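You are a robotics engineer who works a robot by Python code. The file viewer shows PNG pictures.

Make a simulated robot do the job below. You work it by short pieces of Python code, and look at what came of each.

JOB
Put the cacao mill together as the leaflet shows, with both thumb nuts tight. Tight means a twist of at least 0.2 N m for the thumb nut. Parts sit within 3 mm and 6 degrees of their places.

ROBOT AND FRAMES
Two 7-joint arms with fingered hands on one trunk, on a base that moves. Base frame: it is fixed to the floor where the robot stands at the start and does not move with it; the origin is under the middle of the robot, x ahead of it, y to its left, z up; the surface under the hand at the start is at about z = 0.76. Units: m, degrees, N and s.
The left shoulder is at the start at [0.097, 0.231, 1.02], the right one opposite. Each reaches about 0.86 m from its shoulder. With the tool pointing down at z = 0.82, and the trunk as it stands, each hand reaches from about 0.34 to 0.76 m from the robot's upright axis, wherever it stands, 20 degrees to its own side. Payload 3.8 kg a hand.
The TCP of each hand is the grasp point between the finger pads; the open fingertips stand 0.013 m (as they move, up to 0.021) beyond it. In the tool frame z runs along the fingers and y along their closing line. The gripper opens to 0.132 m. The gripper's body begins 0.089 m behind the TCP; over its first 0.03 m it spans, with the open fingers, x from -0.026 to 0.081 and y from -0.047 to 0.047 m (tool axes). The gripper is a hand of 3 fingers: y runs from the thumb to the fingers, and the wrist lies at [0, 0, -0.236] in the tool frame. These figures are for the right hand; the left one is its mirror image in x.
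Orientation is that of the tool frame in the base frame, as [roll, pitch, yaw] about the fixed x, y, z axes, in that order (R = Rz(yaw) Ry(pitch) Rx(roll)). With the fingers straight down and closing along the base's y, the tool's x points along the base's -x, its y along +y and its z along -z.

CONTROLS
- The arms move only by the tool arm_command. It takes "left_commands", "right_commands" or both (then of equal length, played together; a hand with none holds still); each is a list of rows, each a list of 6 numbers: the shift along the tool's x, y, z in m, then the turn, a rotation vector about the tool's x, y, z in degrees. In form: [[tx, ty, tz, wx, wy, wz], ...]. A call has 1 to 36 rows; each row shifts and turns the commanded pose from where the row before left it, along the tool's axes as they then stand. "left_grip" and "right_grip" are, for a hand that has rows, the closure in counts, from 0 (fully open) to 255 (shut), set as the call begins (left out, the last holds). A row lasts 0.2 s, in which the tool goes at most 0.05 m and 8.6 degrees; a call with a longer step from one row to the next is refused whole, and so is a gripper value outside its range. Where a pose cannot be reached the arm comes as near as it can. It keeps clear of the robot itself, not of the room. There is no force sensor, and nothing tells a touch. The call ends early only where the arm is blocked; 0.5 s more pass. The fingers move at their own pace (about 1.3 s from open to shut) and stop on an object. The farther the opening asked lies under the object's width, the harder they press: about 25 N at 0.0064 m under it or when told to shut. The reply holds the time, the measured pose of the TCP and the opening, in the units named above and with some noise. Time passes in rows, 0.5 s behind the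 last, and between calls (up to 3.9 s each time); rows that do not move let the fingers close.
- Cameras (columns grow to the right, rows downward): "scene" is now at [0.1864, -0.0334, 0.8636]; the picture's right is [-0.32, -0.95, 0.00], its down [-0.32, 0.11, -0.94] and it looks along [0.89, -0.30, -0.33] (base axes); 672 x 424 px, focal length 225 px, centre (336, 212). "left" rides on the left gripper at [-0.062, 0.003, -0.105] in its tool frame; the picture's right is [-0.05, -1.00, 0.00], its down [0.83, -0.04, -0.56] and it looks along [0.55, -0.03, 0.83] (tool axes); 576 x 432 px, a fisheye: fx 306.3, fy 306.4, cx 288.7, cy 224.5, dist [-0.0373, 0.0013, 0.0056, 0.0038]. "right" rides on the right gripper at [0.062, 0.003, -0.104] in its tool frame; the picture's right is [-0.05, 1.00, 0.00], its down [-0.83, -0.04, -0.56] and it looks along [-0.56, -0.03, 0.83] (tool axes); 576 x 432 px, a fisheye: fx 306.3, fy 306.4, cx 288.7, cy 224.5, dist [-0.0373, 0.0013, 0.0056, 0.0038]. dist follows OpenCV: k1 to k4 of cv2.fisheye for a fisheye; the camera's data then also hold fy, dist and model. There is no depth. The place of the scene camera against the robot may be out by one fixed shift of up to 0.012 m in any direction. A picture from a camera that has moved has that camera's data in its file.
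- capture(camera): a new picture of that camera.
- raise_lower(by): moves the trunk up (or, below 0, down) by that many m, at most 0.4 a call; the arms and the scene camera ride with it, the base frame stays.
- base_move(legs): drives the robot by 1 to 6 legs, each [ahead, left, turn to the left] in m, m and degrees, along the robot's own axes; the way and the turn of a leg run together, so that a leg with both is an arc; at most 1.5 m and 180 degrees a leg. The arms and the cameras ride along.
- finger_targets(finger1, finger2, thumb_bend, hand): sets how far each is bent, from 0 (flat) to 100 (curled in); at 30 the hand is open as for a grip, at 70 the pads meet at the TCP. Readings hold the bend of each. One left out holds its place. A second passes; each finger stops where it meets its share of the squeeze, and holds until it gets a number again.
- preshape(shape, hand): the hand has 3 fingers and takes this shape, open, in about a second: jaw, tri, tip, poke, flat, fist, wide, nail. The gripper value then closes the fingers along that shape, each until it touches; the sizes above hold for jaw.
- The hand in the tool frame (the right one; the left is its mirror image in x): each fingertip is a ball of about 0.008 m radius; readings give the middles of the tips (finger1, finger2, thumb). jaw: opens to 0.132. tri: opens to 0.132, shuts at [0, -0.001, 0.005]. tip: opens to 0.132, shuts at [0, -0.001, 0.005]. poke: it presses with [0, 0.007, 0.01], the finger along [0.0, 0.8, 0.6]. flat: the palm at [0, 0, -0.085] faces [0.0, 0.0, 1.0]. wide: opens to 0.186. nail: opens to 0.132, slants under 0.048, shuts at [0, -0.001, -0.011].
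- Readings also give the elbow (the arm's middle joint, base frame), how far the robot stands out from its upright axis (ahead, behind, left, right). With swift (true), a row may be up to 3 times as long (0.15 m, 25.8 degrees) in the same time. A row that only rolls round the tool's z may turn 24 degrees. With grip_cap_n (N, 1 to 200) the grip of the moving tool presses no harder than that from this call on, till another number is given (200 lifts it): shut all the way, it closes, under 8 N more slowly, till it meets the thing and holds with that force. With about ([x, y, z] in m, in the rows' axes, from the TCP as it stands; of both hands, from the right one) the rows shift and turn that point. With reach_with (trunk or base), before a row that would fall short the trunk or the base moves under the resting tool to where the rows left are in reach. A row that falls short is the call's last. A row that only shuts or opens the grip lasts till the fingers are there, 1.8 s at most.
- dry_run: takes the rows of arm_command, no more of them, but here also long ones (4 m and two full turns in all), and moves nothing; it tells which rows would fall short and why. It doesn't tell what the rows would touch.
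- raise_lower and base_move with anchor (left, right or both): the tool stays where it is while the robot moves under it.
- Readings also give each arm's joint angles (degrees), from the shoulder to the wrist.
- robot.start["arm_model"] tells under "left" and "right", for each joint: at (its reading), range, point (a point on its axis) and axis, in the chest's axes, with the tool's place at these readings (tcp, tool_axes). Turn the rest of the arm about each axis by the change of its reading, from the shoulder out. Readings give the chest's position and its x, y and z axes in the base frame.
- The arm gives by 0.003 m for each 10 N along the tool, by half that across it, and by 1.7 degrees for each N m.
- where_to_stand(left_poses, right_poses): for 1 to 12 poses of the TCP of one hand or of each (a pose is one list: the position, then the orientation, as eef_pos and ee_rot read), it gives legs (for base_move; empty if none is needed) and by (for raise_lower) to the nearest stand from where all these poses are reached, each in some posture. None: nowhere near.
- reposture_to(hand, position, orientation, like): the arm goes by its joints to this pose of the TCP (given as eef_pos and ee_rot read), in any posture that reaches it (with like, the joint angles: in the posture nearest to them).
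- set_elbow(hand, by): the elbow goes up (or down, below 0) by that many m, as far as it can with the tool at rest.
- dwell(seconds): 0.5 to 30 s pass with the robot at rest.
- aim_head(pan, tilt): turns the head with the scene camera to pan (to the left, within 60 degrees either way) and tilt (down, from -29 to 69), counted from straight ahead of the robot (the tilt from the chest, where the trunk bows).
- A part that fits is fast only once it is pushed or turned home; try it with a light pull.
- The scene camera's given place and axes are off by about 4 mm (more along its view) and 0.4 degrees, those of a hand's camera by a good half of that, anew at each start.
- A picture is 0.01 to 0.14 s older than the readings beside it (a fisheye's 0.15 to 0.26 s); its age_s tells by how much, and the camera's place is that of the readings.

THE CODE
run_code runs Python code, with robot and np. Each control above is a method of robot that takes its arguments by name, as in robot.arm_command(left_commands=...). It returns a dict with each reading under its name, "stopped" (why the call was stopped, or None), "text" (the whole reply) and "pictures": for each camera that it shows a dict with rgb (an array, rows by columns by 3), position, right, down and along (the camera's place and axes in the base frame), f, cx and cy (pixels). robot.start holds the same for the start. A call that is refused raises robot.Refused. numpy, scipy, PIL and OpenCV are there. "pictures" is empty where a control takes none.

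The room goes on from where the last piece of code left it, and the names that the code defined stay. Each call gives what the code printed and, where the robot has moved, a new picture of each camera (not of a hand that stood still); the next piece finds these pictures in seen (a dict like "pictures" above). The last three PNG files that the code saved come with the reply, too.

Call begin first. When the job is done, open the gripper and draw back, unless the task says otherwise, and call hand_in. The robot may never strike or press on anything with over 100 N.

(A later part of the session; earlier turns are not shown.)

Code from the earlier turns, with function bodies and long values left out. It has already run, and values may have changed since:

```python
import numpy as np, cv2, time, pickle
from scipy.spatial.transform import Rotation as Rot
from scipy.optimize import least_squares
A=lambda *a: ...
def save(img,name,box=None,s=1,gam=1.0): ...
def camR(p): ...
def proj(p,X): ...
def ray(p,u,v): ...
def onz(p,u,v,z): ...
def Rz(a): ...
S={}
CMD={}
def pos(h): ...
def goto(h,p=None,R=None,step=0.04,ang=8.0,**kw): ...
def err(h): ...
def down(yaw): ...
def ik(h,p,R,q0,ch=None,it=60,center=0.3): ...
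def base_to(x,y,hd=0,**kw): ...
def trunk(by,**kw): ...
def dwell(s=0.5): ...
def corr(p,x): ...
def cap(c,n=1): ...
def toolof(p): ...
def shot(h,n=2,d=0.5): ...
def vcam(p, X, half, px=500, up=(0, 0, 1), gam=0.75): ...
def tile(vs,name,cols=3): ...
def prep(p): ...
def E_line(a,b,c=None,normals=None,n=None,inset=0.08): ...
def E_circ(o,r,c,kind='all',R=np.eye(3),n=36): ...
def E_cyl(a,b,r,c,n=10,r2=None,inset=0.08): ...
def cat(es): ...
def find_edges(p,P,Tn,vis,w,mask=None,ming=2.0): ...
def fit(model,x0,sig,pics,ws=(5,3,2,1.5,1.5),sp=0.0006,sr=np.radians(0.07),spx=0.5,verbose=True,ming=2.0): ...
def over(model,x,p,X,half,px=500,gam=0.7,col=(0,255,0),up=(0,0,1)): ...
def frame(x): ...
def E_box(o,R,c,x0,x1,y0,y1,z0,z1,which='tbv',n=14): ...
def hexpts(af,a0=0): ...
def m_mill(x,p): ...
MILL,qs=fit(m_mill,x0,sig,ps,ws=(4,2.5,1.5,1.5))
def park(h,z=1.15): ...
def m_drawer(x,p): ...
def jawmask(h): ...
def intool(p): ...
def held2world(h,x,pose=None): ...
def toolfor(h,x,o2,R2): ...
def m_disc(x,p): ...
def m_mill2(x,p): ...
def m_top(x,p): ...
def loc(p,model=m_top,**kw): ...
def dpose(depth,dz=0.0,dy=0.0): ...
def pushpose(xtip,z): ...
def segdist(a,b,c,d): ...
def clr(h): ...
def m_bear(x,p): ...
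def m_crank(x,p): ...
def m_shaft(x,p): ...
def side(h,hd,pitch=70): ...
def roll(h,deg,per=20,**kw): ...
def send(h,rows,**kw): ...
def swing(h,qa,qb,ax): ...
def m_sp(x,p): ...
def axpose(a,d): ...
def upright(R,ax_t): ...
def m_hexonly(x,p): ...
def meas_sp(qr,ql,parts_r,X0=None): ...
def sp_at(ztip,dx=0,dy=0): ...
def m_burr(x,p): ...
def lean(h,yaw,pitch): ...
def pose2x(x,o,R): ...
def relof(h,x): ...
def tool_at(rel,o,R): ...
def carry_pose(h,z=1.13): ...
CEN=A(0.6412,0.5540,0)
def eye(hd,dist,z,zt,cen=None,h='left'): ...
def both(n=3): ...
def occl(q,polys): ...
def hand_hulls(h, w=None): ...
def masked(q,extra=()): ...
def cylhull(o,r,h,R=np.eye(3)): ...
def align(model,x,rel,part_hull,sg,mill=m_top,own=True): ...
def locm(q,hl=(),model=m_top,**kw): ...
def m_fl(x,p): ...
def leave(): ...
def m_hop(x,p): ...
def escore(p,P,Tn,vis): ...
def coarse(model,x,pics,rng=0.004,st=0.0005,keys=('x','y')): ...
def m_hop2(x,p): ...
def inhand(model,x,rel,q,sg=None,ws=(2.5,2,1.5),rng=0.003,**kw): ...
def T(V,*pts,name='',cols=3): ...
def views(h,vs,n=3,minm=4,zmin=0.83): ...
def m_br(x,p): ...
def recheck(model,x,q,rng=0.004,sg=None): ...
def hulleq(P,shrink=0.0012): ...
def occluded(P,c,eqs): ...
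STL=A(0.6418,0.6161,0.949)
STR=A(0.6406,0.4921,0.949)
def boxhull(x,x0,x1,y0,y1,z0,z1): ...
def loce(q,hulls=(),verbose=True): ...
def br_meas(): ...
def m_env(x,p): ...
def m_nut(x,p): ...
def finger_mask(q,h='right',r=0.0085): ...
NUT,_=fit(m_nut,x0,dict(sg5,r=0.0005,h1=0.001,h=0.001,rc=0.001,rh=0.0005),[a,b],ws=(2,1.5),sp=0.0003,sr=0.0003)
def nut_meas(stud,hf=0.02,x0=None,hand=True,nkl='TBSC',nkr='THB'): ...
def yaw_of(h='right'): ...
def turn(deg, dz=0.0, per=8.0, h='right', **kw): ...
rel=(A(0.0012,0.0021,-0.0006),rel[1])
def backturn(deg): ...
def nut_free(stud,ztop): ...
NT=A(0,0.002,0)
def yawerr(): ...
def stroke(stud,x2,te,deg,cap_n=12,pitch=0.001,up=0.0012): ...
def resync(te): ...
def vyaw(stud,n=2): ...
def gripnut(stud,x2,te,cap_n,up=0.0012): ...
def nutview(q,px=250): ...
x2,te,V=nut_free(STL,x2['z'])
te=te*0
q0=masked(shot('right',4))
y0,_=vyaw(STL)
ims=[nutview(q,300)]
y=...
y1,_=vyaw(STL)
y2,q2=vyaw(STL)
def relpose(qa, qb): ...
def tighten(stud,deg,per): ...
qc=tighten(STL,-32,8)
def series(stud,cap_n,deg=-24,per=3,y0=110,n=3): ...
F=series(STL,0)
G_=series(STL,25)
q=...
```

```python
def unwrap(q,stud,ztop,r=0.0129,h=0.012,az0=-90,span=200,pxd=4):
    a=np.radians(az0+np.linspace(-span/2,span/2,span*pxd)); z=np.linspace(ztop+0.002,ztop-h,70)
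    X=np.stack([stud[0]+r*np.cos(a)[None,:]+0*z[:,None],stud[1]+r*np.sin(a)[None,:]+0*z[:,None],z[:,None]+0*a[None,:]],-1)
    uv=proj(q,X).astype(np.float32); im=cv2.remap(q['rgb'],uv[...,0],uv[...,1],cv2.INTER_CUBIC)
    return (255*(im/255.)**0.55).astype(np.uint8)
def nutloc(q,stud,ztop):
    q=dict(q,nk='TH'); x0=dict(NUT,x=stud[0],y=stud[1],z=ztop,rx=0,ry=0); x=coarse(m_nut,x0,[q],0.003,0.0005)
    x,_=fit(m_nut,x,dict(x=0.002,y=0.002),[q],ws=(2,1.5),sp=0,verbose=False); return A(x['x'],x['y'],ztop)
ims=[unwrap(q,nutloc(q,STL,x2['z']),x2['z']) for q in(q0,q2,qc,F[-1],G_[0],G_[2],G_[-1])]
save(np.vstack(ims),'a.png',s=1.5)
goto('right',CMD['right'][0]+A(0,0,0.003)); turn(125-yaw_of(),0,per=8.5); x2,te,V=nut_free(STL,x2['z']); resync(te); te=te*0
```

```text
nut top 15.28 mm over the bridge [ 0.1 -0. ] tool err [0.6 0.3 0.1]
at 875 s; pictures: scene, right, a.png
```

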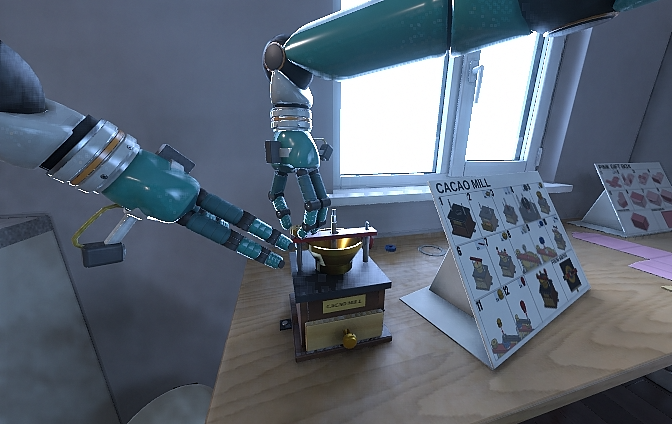

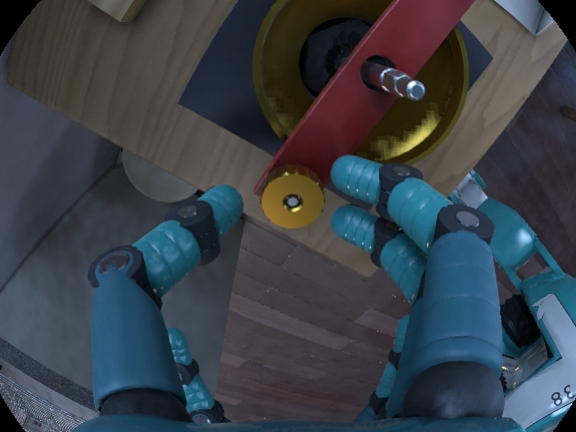

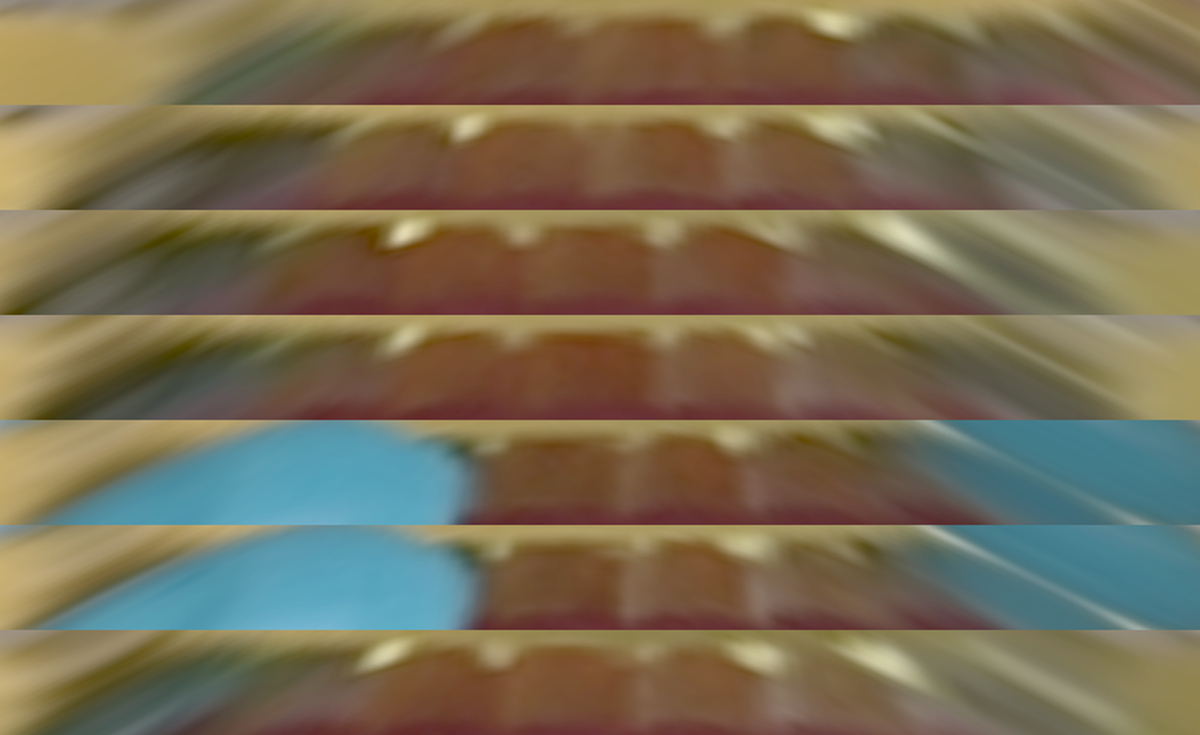

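```python
import inspect
print(yaw_of(),CMD['right'][0],x2['z'],te,NT)
gripnut(STL,x2,te,25,up=0.0005)
dwell(0.5)
QS=[];LOG=[]
def snap():
    q=masked(cap('right',2)); l=cap('left',1)
    QS.append((q,l)); LOG.append((yaw_of(),yawerr(),err('right')[0],S['right_width'],np.array(S['right_fingertips'])))
snap()
for i in range(10):
    turn(-4,0,per=4); dwell(0.5); snap()
for l in LOG: print(round(l[0],1),round(l[1],2),np.round(l[2],1),l[3],np.round(l[4][:,:2].ravel()*1000,1))
c=A(STL[0],STL[1],x2['z'])
ims=[unwrap(q,c,x2['z'],az0=np.degrees(np.arctan2(*(QS[5][0]['position']-c)[[1,0]]))) for q,l in QS]
from PIL import Image
Image.fromarray(np.vstack(ims)).save('unw.png')
ims=[unwrap(l,c,x2['z'],az0=np.degrees(np.arctan2(*(l['position']-c)[[1,0]]))) for q,l in QS]
Image.fromarray(np.vstack(ims)).save('unwl.png')
```

```text
125.00000000000017 [0.644  0.6175 0.9542] 0.950706171226247 [0. 0. 0.] [0.    0.002 0.   ]
125.0 0.2 [ 1.1 -0.2 -1.4] 0.0183 [ 12.2  16.6 -12.2  16.3  -0.2 -16.1]
121.0 0.5 [ 1.3 -0.5 -0.2] 0.0183 [ 12.2  16.6 -12.2  16.3  -0.2 -16.1]
117.0 0.3 [-0.2 -0.9 -0.7] 0.0184 [ 11.9  15.7 -11.8  18.4  -0.2 -16.1]
113.0 0.2 [ 0.7 -0.6 -0.6] 0.0184 [ 12.4  15.4 -11.8  18.4  -0.2 -16.1]
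109.0 0.3 [ 0.4 -2.3 -0.7] 0.0175 [ 11.4  14.3 -11.8  18.4  -0.2 -16.1]
105.0 0.4 [ 0.3 -2.6 -0.7] 0.0175 [ 11.4  14.3 -11.8  18.4  -0.2 -16.1]
101.0 0.7 [ 0.5 -1.6 -0.9] 0.0177 [ 11.4  14.3 -11.8  18.4  -0.2 -16.1]
97.0 0.7 [ 0.2 -1.5 -0.8] 0.0177 [ 11.4  14.3 -11.8  18.4  -0.2 -16.1]
93.0 0.6 [ 0.  -1.3 -0.7] 0.0177 [ 12.4  15.6 -11.8  18.4  -0.2 -16.1]
89.0 0.5 [-0.3 -1.  -0.7] 0.0178 [ 12.4  15.6 -11.8  18.4  -0.2 -16.1]
85.0 0.5 [-0.6 -0.3 -1.5] 0.0181 [ 12.4  15.6 -11.8  18.4  -0.2 -16.1]
at 890 s; pictures: scene, right, unw.png, unwl.png
```

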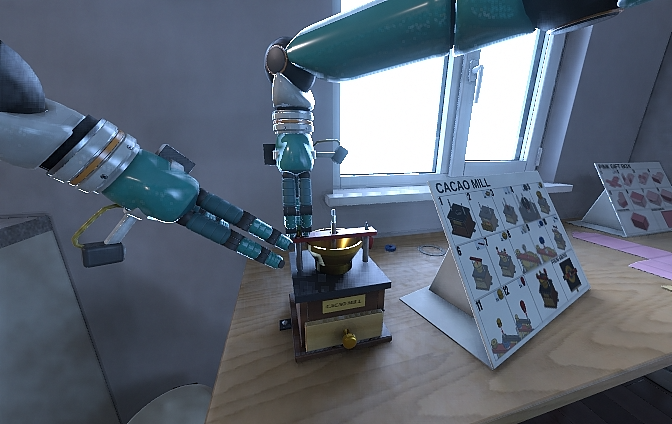

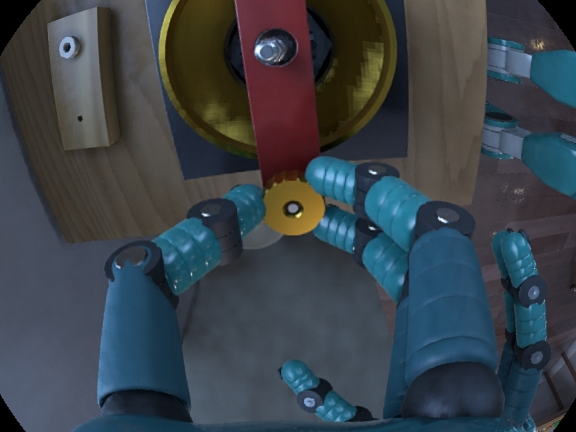

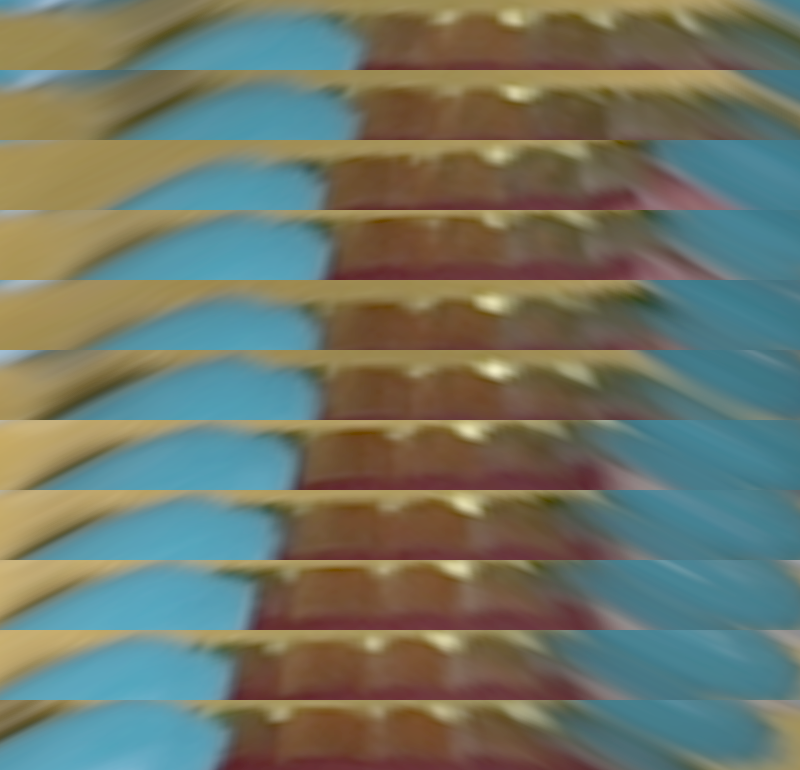

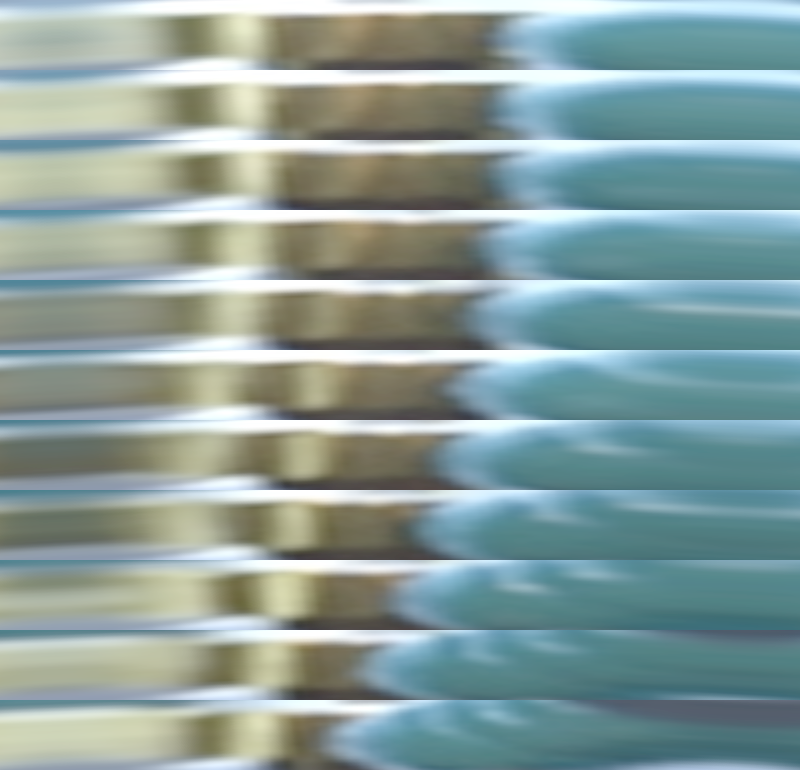

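```python
n0=len(QS)-1
for i in range(10):
    turn(-6,0,per=3); dwell(0.5); snap()
for l in LOG[n0:]: print(round(l[0],1),round(l[1],2),np.round(l[2],1),l[3],np.round(l[4][:,:2].ravel()*1000,1))
ims=[unwrap(l,c,x2['z'],az0=np.degrees(np.arctan2(*(l['position']-c)[[1,0]]))) for q,l in QS[n0:]]
Image.fromarray(np.vstack(ims)).save('unwl.png')
ims=[unwrap(q,nutloc(q,STL,x2['z']),x2['z'],az0=np.degrees(np.arctan2(*(QS[n0+5][0]['position']-c)[[1,0]]))) for q,l in QS[n0:]]
Image.fromarray(np.vstack(ims)).save('unw.png')
```

```text
85.0 0.5 [-0.6 -0.3 -1.5] 0.0181 [ 12.4  15.6 -11.8  18.4  -0.2 -16.1]
79.0 0.8 [-0.8 -0.1 -1.4] 0.0181 [ 12.4  15.6 -11.8  18.4   0.5 -16.9]
73.0 0.6 [ 1.1  0.3 -0.2] 0.0175 [ 11.9  17.  -12.2  15.6   0.  -16.2]
67.0 0.7 [ 1.3  0.1 -0.2] 0.0175 [ 11.9  17.  -12.2  15.6   0.  -16.5]
61.0 0.4 [-0.1 -0.5  0.1] 0.0175 [ 11.7  16.  -12.3  17.    0.  -16.5]
55.0 0.5 [-0.8 -0.6 -0.1] 0.0176 [ 11.9  15.3 -12.3  17.    0.  -16.5]
49.0 0.8 [-0.2 -1.6  0.1] 0.0175 [ 12.2  14.  -11.8  17.9   0.  -16.5]
43.0 0.5 [-3.2 -2.9  0.2] 0.0177 [ 11.9  13.1 -12.1  18.6   0.  -16.5]
37.0 0.3 [-3.1 -4.3  0.1] 0.0171 [ 11.9  11.  -12.1  18.6   0.2 -14.8]
31.0 0.5 [-4.2 -4.5 -1.1] 0.0164 [ 12.2  10.6 -12.2  20.    0.2 -14.8]
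25.0 0.6 [-4.4 -4.  -1. ] 0.0164 [ 12.2  10.6 -12.2  20.    0.  -16.1]
at 902 s; pictures: scene, right, unwl.png, unw.png
```

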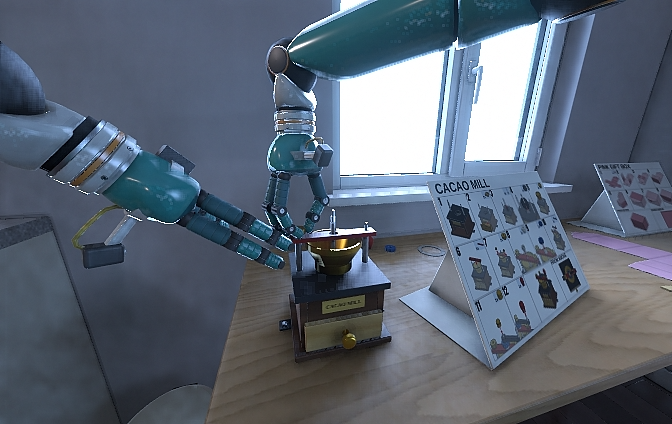

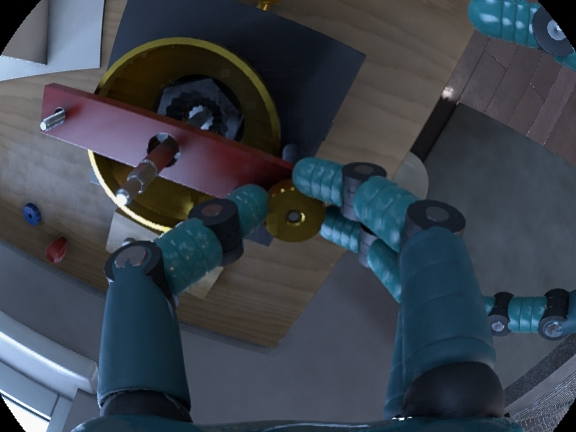

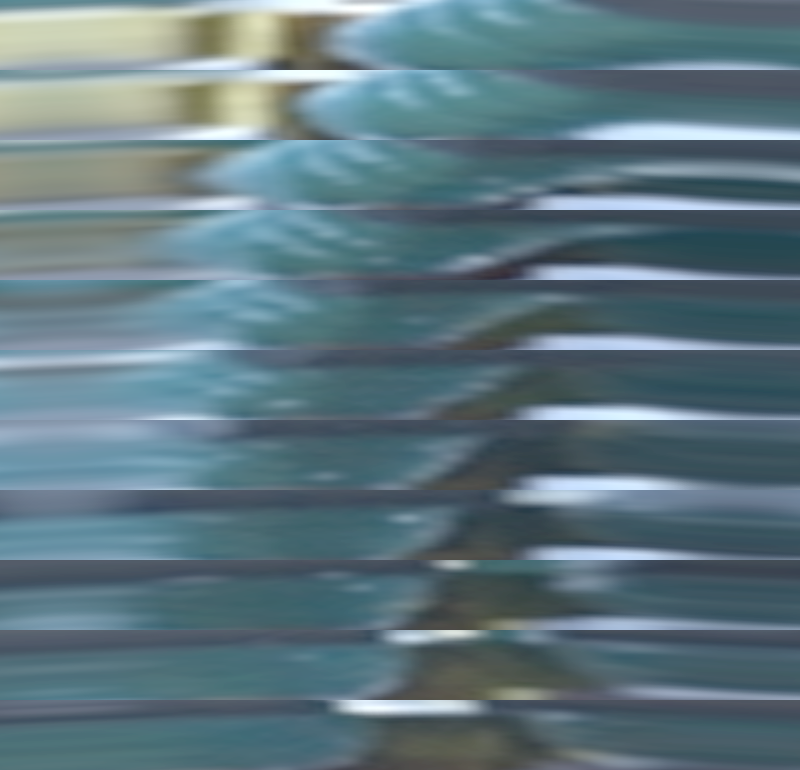

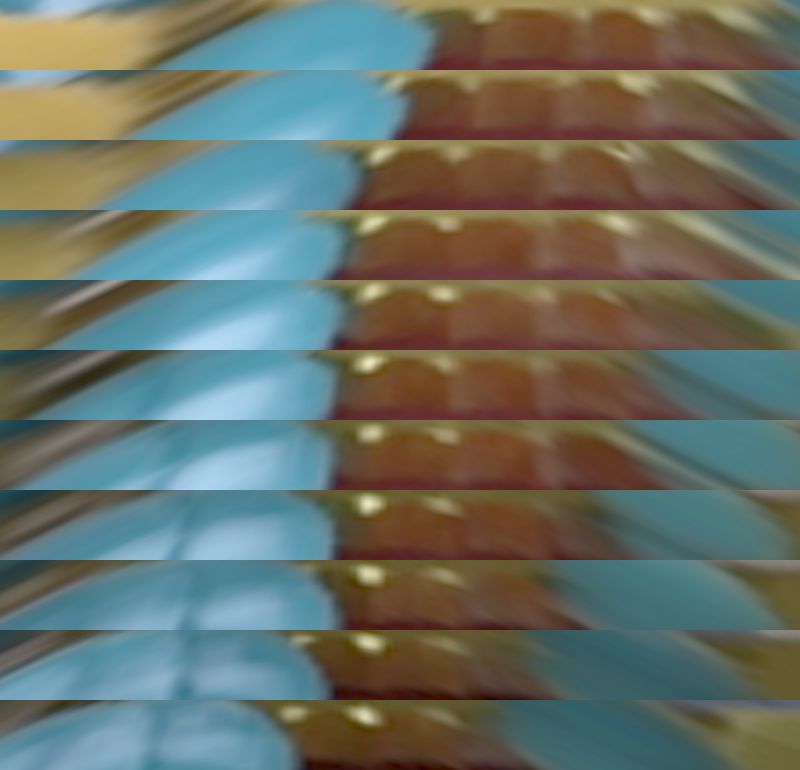

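```python
def rd(n=6):
    out=[]
    for i in range(n):
        dwell(0.5); out.append(np.r_[err('right')[0],err('right')[1],S['right_joint angles']])
    return np.mean(out,0),np.std(out,0)
a,sa=rd(); qa=masked(cap('right',3))
send('right',[[0]*6]*3,grip=185,grip_cap_n=12); dwell(0.5)
b,sb=rd(); qb=masked(cap('right',3))
np.set_printoptions(suppress=True,precision=2,linewidth=150)
print(a,sa,b,sb,a-b,sep='\n'); print(relpose(qb,qa))
np.set_printoptions(precision=4)
```

```text
[ -4.33  -3.99  -1.04  -0.3    0.41   0.6  105.    33.2  -89.17  64.5  103.9  -81.2  -64.7 ]
[0.06 0.03 0.05 0.   0.   0.   0.   0.   0.05 0.   0.   0.   0.  ]
[ -0.2    0.27   0.29  -0.    -0.     0.1  105.1   32.8  -89.1   63.9  103.8  -80.8  -64.3 ]
[0. 0. 0. 0. 0. 0. 0. 0. 0. 0. 0. 0. 0.]
[-4.12 -4.27 -1.33 -0.3   0.41  0.5  -0.1   0.4  -0.07  0.6   0.1  -0.4  -0.4 ]
(array([-0.37,  0.59,  0.54]), array([-2.77, -3.48,  0.4 ]), 162, np.float64(0.4636813251672862))
at 911 s; pictures: scene, right
```

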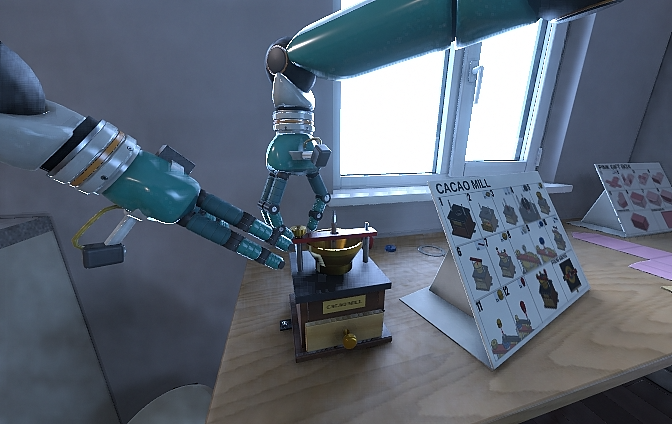

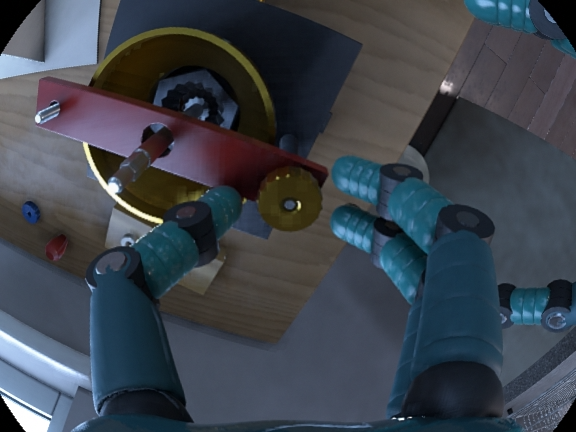

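```python
def tstroke(stud,steps=8,deg=-5,lim=4.5,name='unw.png'):
    global QS,LOG
    gripnut(stud,x2,te,25,up=0.0005); dwell(0.5); QS=[];LOG=[]
    def sn():
        QS.append(masked(cap('right',2))); LOG.append((yaw_of(),yawerr(),err('right')[0],S['right_width']))
    sn()
    for i in range(steps):
        turn(deg,0,per=3); dwell(0.5); sn()
        if np.linalg.norm(LOG[-1][2][:2])>lim: break
    send('right',[[0]*6]*3,grip=185,grip_cap_n=12); dwell(0.5); sn()
    for l in LOG: print(round(l[0],1),round(l[1],2),np.round(l[2],1),l[3])
    c=A(stud[0],stud[1],x2['z']); az=np.degrees(np.arctan2(*(QS[len(QS)//2]['position']-c)[[1,0]]))
    Image.fromarray(np.vstack([unwrap(q,nutloc(q,stud,x2['z']),x2['z'],az0=az) for q in QS])).save(name)
goto('right',CMD['right'][0]+A(0,0,0.002)); turn(110-yaw_of(),0)
tstroke(STL,steps=9)
```

```text
110.0 0.2 [ 0.5 -0.3 -0. ] 0.02
105.0 0.6 [ 0.7 -0.  -0.3] 0.0201
100.0 0.6 [ 0.2  1.1 -1.4] 0.0201
95.0 0.9 [ 0.2  1.2 -1.4] 0.0199
90.0 0.1 [ 0.3 -2.1  0.5] 0.0199
85.0 0.3 [-0.  -2.9 -0.7] 0.0198
80.0 0.6 [ 0.2 -3.4 -0.1] 0.0202
75.0 0.9 [-0.1 -3.9 -0.3] 0.0199
70.0 0.4 [ 0.6 -5.2 -0.2] 0.02
70.0 0.2 [ 0.4  1.5 -0.5] 0.0353
at 930 s; pictures: scene, right, unw.png
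```

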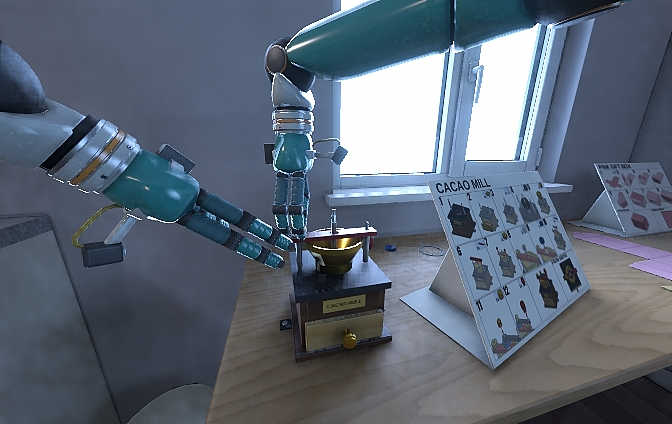

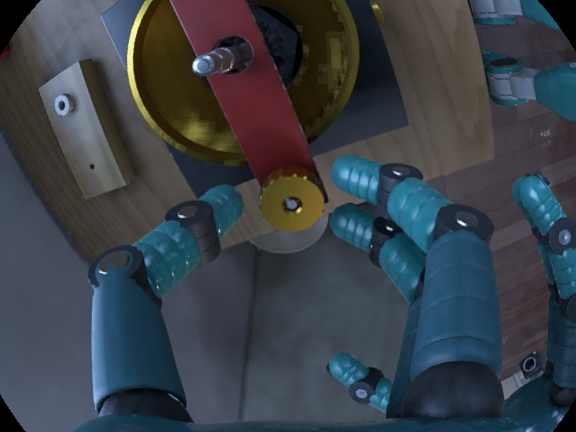

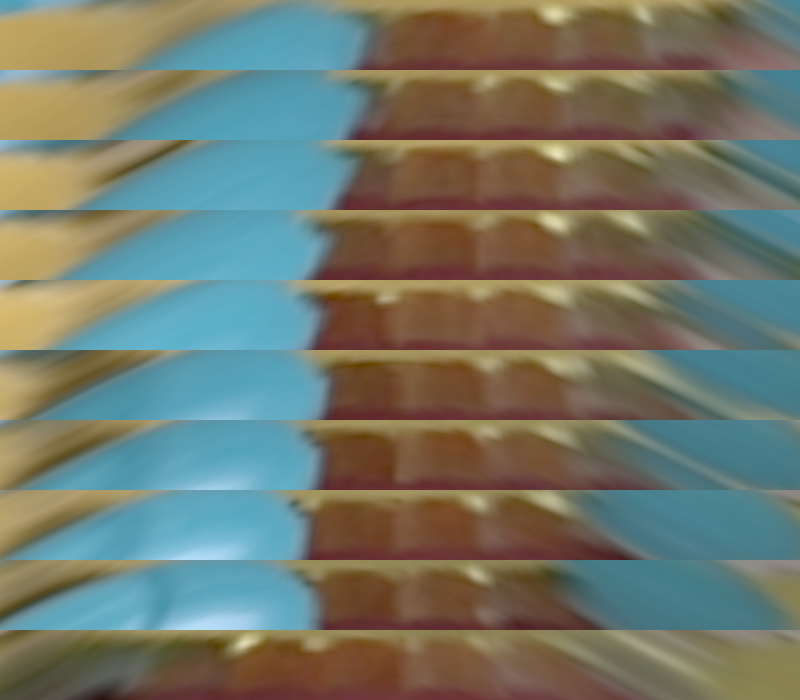

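```python
goto('right',CMD['right'][0]+A(0,0,0.06),step=0.015)
turn(-yaw_of(),0)
leave()
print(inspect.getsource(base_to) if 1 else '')
```

```text
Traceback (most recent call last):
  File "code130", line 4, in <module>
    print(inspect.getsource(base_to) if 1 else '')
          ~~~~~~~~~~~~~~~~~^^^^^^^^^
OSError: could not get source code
at 942 s; pictures: scene, right, left
```

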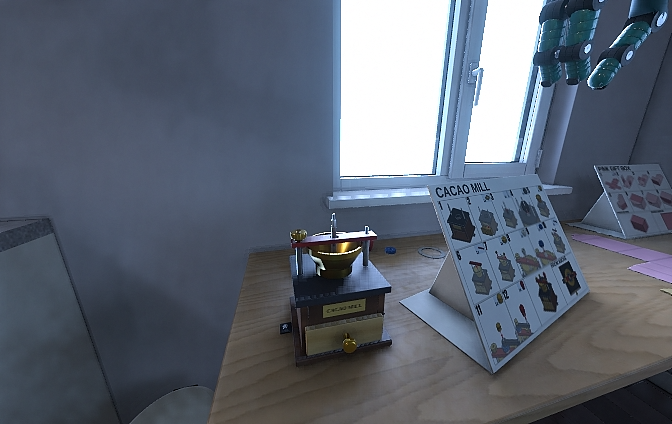

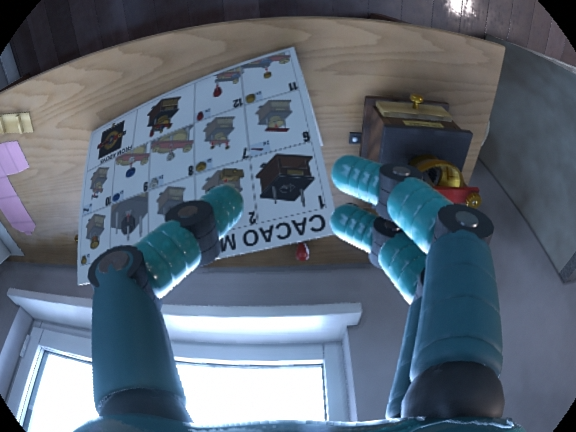

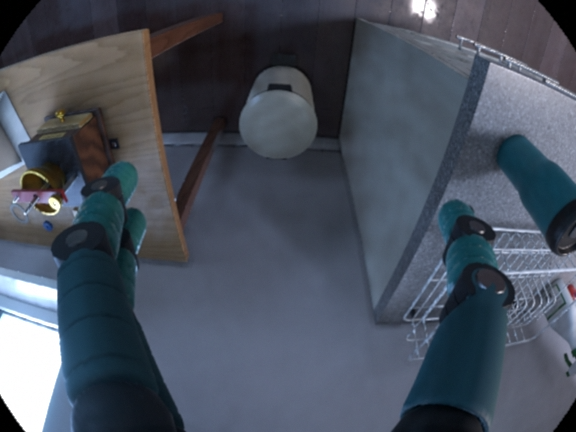

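```python
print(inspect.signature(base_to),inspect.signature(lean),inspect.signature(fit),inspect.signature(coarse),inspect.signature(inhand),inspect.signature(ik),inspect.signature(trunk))
print(S['robot x, y, heading'],pos('right'),pos('left'))
base_to(0.085,-0.15,0); print(S['robot x, y, heading'])
base_to(0.2,-0.15,0); print(S['robot x, y, heading'],S['last'][:1500])
print([k for k in S])
```

```text
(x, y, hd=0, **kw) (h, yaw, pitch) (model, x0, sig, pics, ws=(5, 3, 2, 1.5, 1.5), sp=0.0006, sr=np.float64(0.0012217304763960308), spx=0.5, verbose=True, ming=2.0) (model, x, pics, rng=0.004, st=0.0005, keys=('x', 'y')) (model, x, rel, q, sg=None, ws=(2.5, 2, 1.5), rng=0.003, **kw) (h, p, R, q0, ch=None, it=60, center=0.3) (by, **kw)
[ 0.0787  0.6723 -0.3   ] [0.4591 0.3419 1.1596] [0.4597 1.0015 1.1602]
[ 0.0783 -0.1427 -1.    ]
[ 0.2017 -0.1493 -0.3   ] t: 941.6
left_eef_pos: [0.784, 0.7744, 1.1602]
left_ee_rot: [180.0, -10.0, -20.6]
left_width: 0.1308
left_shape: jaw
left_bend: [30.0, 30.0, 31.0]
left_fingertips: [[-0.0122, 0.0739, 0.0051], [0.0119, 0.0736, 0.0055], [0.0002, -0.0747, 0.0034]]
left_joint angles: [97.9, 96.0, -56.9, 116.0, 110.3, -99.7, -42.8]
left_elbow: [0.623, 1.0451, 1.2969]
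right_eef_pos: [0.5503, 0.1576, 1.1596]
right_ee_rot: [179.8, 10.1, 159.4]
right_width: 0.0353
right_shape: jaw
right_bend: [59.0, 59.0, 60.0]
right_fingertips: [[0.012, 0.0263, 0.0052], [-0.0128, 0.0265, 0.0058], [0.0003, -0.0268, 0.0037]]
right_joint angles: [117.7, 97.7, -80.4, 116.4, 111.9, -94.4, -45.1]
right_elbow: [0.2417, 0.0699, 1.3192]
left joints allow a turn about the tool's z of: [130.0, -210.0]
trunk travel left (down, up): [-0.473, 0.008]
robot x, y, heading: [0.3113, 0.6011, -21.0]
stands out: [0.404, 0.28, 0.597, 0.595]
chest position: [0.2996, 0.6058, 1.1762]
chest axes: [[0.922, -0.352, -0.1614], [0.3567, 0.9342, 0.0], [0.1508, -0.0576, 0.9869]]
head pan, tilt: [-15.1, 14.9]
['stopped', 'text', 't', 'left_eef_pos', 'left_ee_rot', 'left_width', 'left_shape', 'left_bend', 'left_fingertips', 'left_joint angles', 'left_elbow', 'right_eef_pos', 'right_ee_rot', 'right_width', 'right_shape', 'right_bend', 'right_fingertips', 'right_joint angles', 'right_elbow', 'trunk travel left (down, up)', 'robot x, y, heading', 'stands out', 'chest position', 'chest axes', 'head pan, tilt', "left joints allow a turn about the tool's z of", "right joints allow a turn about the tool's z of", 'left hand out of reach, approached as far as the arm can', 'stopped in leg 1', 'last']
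at 951 s; pictures: scene, right, left
```

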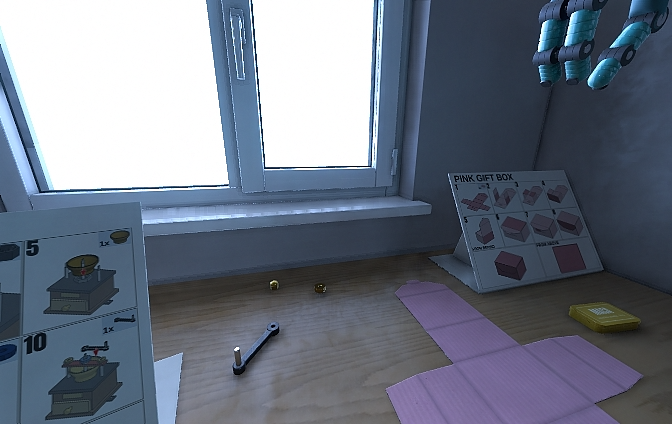

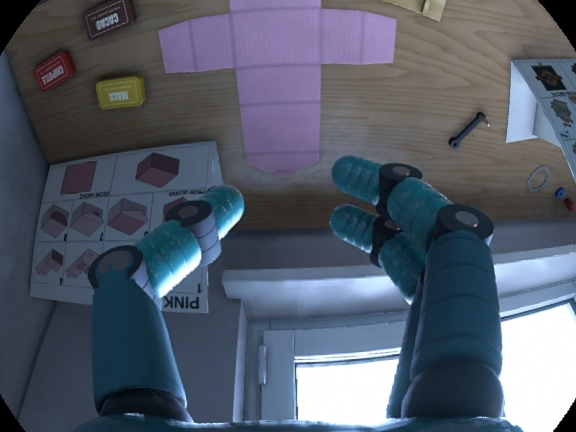

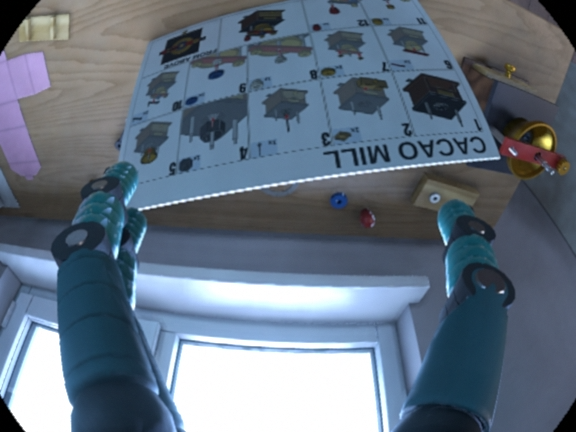

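```python
print(onz(seen_sc:=cap('scene'),321,288,0.77) if 1 else '', onz(seen_sc,274,285,0.77))
for pt in(0,5,10):
    for z in(0.7727,0.85):
        q,e,m,el=ik('right',A(0.86,-0.26,z),lean('right',0,pt),S['right_joint angles']); print(pt,z,np.round(q),round(e,4),round(m),el)
print(NUT); print(rel)
```

```text
[ 0.8675 -0.2641  0.77  ] [ 0.9092 -0.158   0.77  ]
0 0.7727 [ 86.   6. -79.   2.  92. -73. -78.] 0.0437 0 [ 0.5305 -0.3016  1.094 ]
0 0.85 [ 93.   7. -75.   2.  90. -80. -78.] 0.0258 0 [ 0.54   -0.2991  1.1357]
5 0.7727 [ 86.   5. -74.   2.  86. -68. -77.] 0.0256 0 [ 0.53   -0.2994  1.0942]
5 0.85 [ 92.   8. -67.   5.  81. -76. -76.] 0.0058 3 [ 0.5418 -0.3049  1.1372]
10 0.7727 [ 85.   7. -67.   7.  76. -64. -73.] 0.0042 5 [ 0.5327 -0.3095  1.0943]
10 0.85 [ 87.  21. -71.  35.  78. -73. -58.] 0.0 33 [ 0.5505 -0.3834  1.129 ]
{'x': 0.6425348135211364, 'y': 0.6144046402956517, 'z': 0.97594257430652, 'yaw': 110.0, 'rx': -0.3124498007532779, 'ry': -0.9832331094092818, 'r': 0.0127, 'h1': 0.0094, 'h': 0.0143, 'rc': 0.007, 'rh': 0.0038}
(array([ 0.0012,  0.0021, -0.0006]), array([[-1., -0.,  0.],
       [-0.,  1.,  0.],
       [-0.,  0., -1.]]))
at 951 s; pictures: none, as the robot has not moved
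```

```python
base_to(0.197,-0.05,22); print(S['robot x, y, heading'],S['stopped'])
for pt in(0,3):
    for z in(0.7727,0.85):
        q,e,m,el=ik('right',A(0.866,-0.263,z),lean('right',0,pt),S['right_joint angles']); print(pt,z,np.round(q),round(e,4),round(m),el)
```

```text
[ 0.1936 -0.0515 22.4   ] None
0 0.7727 [ 65.  59. -68.  54.  88. -71. -61.] 0.0 44 [ 0.6065 -0.3752  1.1064]
0 0.85 [ 72.  67. -71.  63.  93. -76. -57.] 0.0 39 [ 0.6069 -0.3951  1.156 ]
3 0.7727 [ 64.  62. -68.  60.  86. -68. -57.] 0.0 47 [ 0.6019 -0.3885  1.1102]
3 0.85 [ 71.  69. -71.  68.  91. -73. -54.] 0.0 42 [ 0.6016 -0.4066  1.159 ]
at 954 s; pictures: scene, right, left
```

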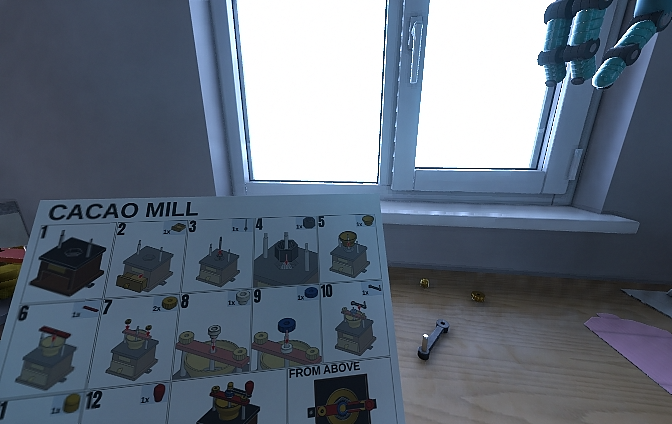

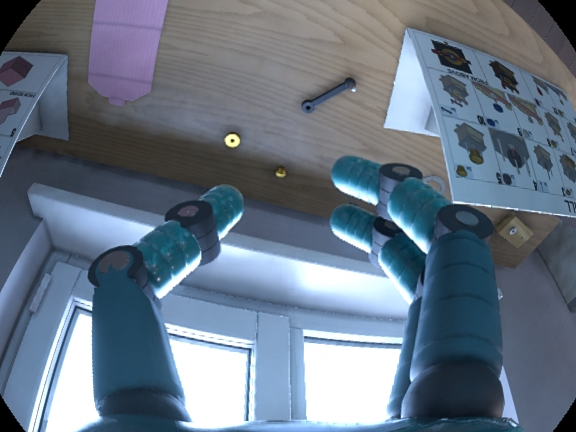

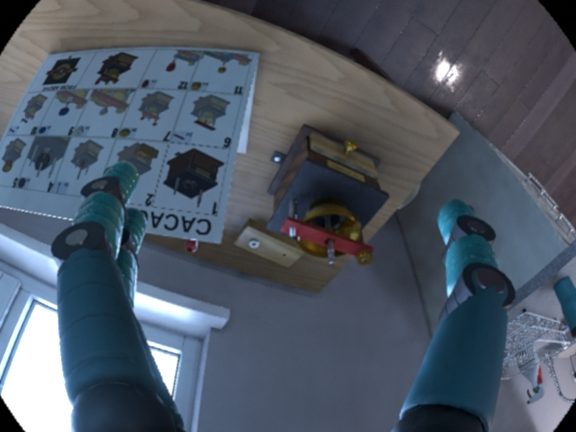

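```python
goto('right',A(0.80,-0.28,1.0),down(0),grip=178)
goto('right',A(0.82,-0.265,0.83)); q1=masked(shot('right'))
goto('right',A(0.862,-0.265,0.81)); q2=masked(shot('right'))
tile([vcam(q,A(0.866,-0.263,0.77),0.03,450) for q in(q1,q2)],'t.png',2); print(clr('right'))
```

```text
[np.float64(0.405), np.float64(0.288), np.float64(0.287)]
at 959 s; pictures: scene, right, t.png
```

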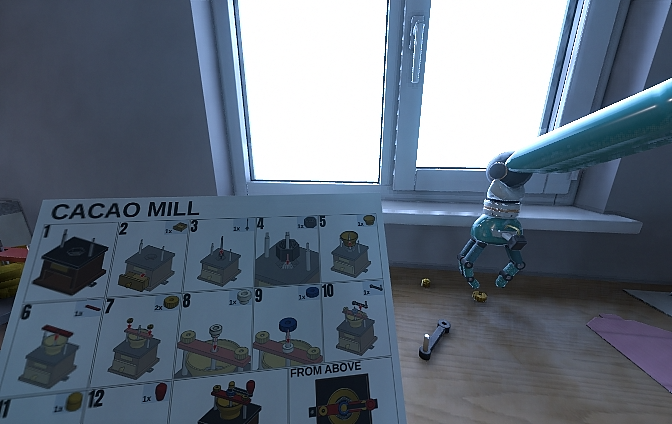

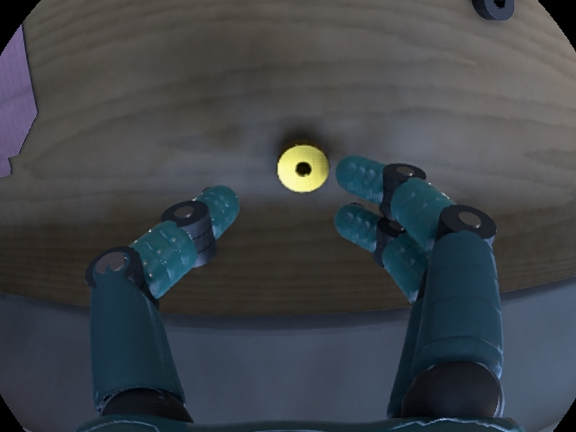

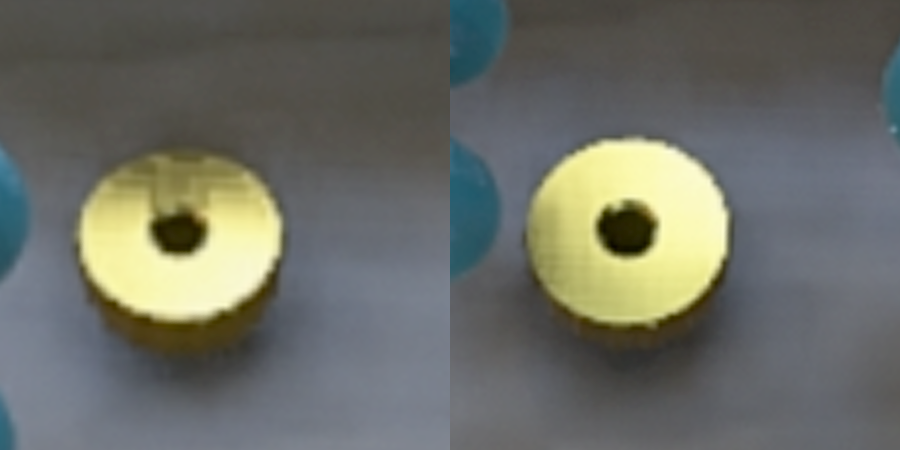

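```python
for q in(q1,q2): q['nk']='TH'
x0=dict(NUT,x=0.861,y=-0.2565,z=0.7757,rx=0,ry=0)
x0=coarse(m_nut,x0,[q2],0.006,0.0005)
xn,qs=fit(m_nut,x0,dict(x=0.003,y=0.003,z=0.003),[q1,q2],ws=(3,2,1.5))
print(xn)
tile([over(m_nut,xn,q,A(xn['x'],xn['y'],0.77),0.02,450) for q in qs],'t.png',2)
```

```text
x=0.8614(0.0005) y=-0.2570(0.0004) z=0.7774(0.0006)
  views: ['62/0.20', '56/0.13'] dpos mm [1.  0.9]
{'x': 0.8613895237859348, 'y': -0.25698927749952183, 'z': 0.7773844360764512, 'yaw': 110.0, 'rx': 0.0, 'ry': 0.0, 'r': 0.0127, 'h1': 0.0094, 'h': 0.0143, 'rc': 0.007, 'rh': 0.0038}
at 959 s; pictures: t.png
```

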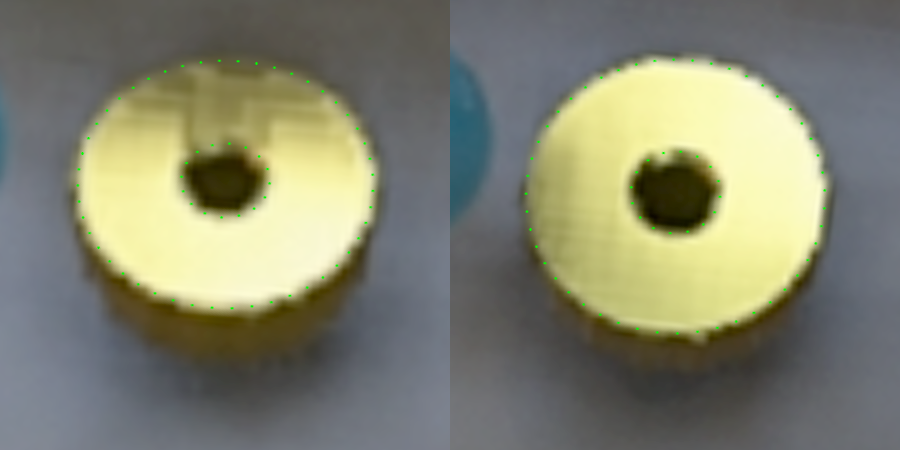

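```python
R=down(0); c=A(xn['x'],xn['y'],0)
goto('right',c+A(0,0,0.79)-R@NT,R,step=0.015)
goto('right',c+A(0,0,0.7768)-R@NT,R,step=0.005); dwell(0.5)
q=masked(cap('right',3)); q['nk']='TH'
x1=coarse(m_nut,xn,[q],0.003,0.0005)
x1,qs=fit(m_nut,x1,dict(x=0.003,y=0.003,z=0.001),[q],ws=(2,1.5),sp=0,sr=0)
pt,Rt=toolof(q); print('in tool',np.round(Rt.T@(frame(x1)[0]-pt)*1000,1),err('right'))
tile([over(m_nut,x1,q,A(xn['x'],xn['y'],0.77),0.03,450)],'t.png',1)
```

```text
x=0.8626(0.0002) y=-0.2561(0.0000) z=0.7768(0.0003)
  views: ['64/0.13'] dpos mm 
in tool [1.1 3.6 1.4] (array([1.9969, 0.273 , 1.6   ]), array([ 0.0998, -0.1002, -0.1999]))
at 961 s; pictures: scene, right, t.png
```

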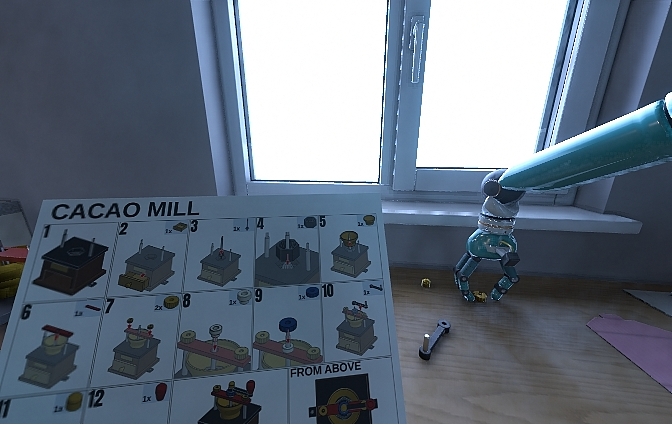

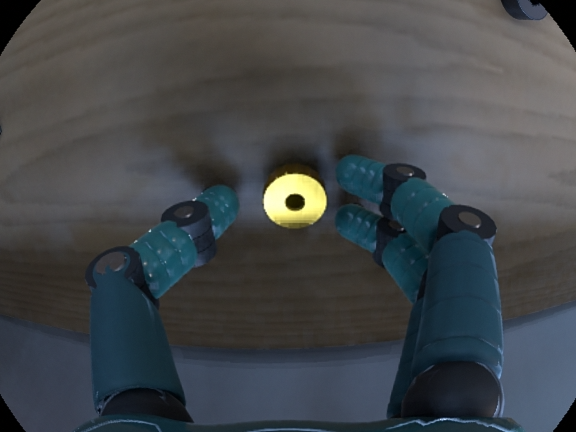

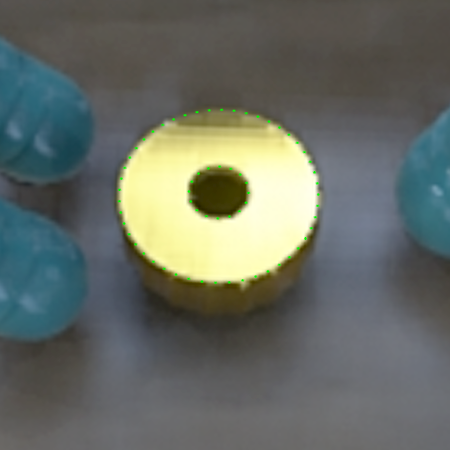

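```python
goto('right',CMD['right'][0]+R@A(0.0006,0.0014,0.0018),step=0.002)
send('right',[[0]*6]*4,grip=255,grip_cap_n=6); print(S['right_width'])
send('right',[[0]*6]*3,grip=255,grip_cap_n=12); print(S['right_width'],err('right'))
goto('right',CMD['right'][0]+A(0,0,0.04),step=0.008); dwell(0.5)
q=masked(cap('right',3)); q['nk']='TH'; pt,Rt=toolof(q)
x0=pose2x(NUT,pt+Rt@A(0.0005,0.002,-0.0006),np.eye(3))
x1=coarse(m_nut,x0,[q],0.003,0.0005)
x1,qs=fit(m_nut,x1,dict(x=0.003,y=0.003,z=0.001),[q],ws=(2,1.5),sp=0,sr=0)
o,Rn=frame(x1); rel=(Rt.T@(o-pt),Rt.T@Rn); print(np.round(rel[0]*1000,1),S['right_width'],S['right_fingertips'])
tile([over(m_nut,x1,q,o,0.03,450)],'t.png',1)
```

```text
0.0178
0.0169 (array([ 2.7008, -0.5532,  0.7   ]), array([ 0.0998, -0.1002, -0.1999]))
x=0.8605(0.0003) y=-0.2559(0.0001) z=0.8162(0.0004)
  views: ['32/0.19'] dpos mm 
[ 0.7  2.6 -1.2] 0.0169 [[0.0123, 0.0181, 0.005], [-0.0119, 0.0178, 0.0057], [0.0006, -0.0162, 0.0036]]
at 966 s; pictures: scene, right, t.png
```

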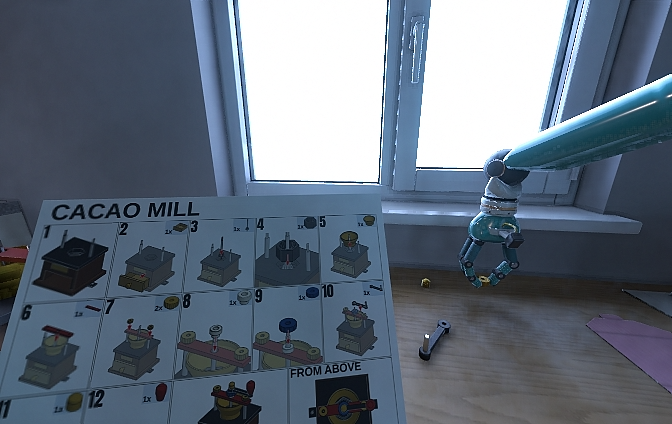

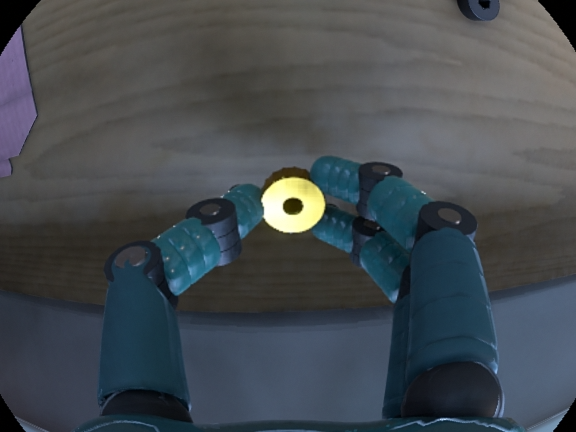

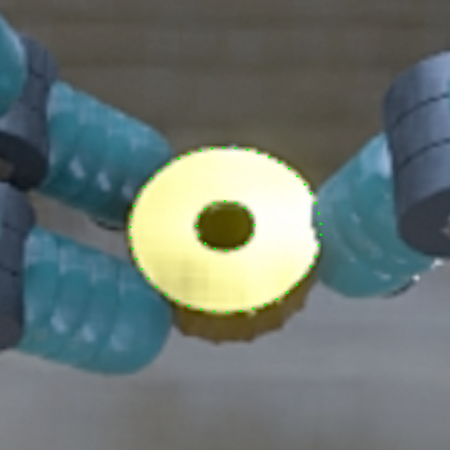

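```python
goto('right',A(0.80,-0.28,1.0)); 
b=S['robot x, y, heading']; goto('right',A(b[0],b[1],0)+Rz(b[2])@A(0.42,-0.30,1.15),Rz(b[2])@down(0))
base_to(0.085,0.0,0); base_to(0.08,0.66,0); print(S['robot x, y, heading'],S['right_width'],S['right_joint angles'])
for yw in(-35,-45,-90,-150,-200,-215,-230):
    q0=S['right_joint angles'] if yw==-35 else q
    q,e,m,el=ik('right',STR+A(0,0,0.002),down(yw),q0); print(yw,np.round(q),round(e,4),round(m),el)
for hd in(-20,-30,-40):
    p,R=eye(hd,0.21,0.985,0.955,cen=STR); q,e,m,el=ik('left',p,R,S['left_joint angles']); print(hd,p,np.round(q),round(e,4),round(m),el)
```

```text
[0.0802 0.6516 0.1   ] 0.0169 [116.3, 83.2, -83.2, 101.6, 115.0, -99.1, -45.9]
-35 [ 96.  47. -82.  73.  98. -83. -10.] 0.0 32 [0.4114 0.3025 1.2186]
-45 [ 96.  47. -82.  73.  98. -83.   0.] 0.0 32 [0.4114 0.3025 1.2182]
-90 [ 96.  47. -82.  73.  98. -83.  45.] 0.0 32 [0.4114 0.3025 1.2183]
-150 [ 96.  47. -83.  73.  98. -83. 105.] 0.0 32 [0.4114 0.3028 1.2201]
-200 [100.  48. -89.  73. 102. -79. 155.] 0.0 17 [0.4111 0.3065 1.2354]
-215 [104.  47. -96.  73. 108. -76. 169.] 0.0 3 [0.4105 0.3126 1.2528]
-230 [ 117.   43. -121.   73.  128.  -63.  172.] 0.0234 0 [0.4069 0.3484 1.3063]
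-20 [0.5566 0.5259 0.961 ] [100.  21. -88. 105.  38. -76.   8.] 0.0 39 [0.4347 0.8718 1.1958]
-30 [0.5638 0.5399 0.961 ] [ 91.  28. -81. 109.  35. -70.  -8.] 0.0 35 [0.4326 0.9233 1.1603]
-40 [0.5732 0.5525 0.961 ] [ 84.  34. -75. 110.  37. -62. -26.] 0.0 34 [0.423  0.9639 1.1341]
at 978 s; pictures: scene, right, left
```

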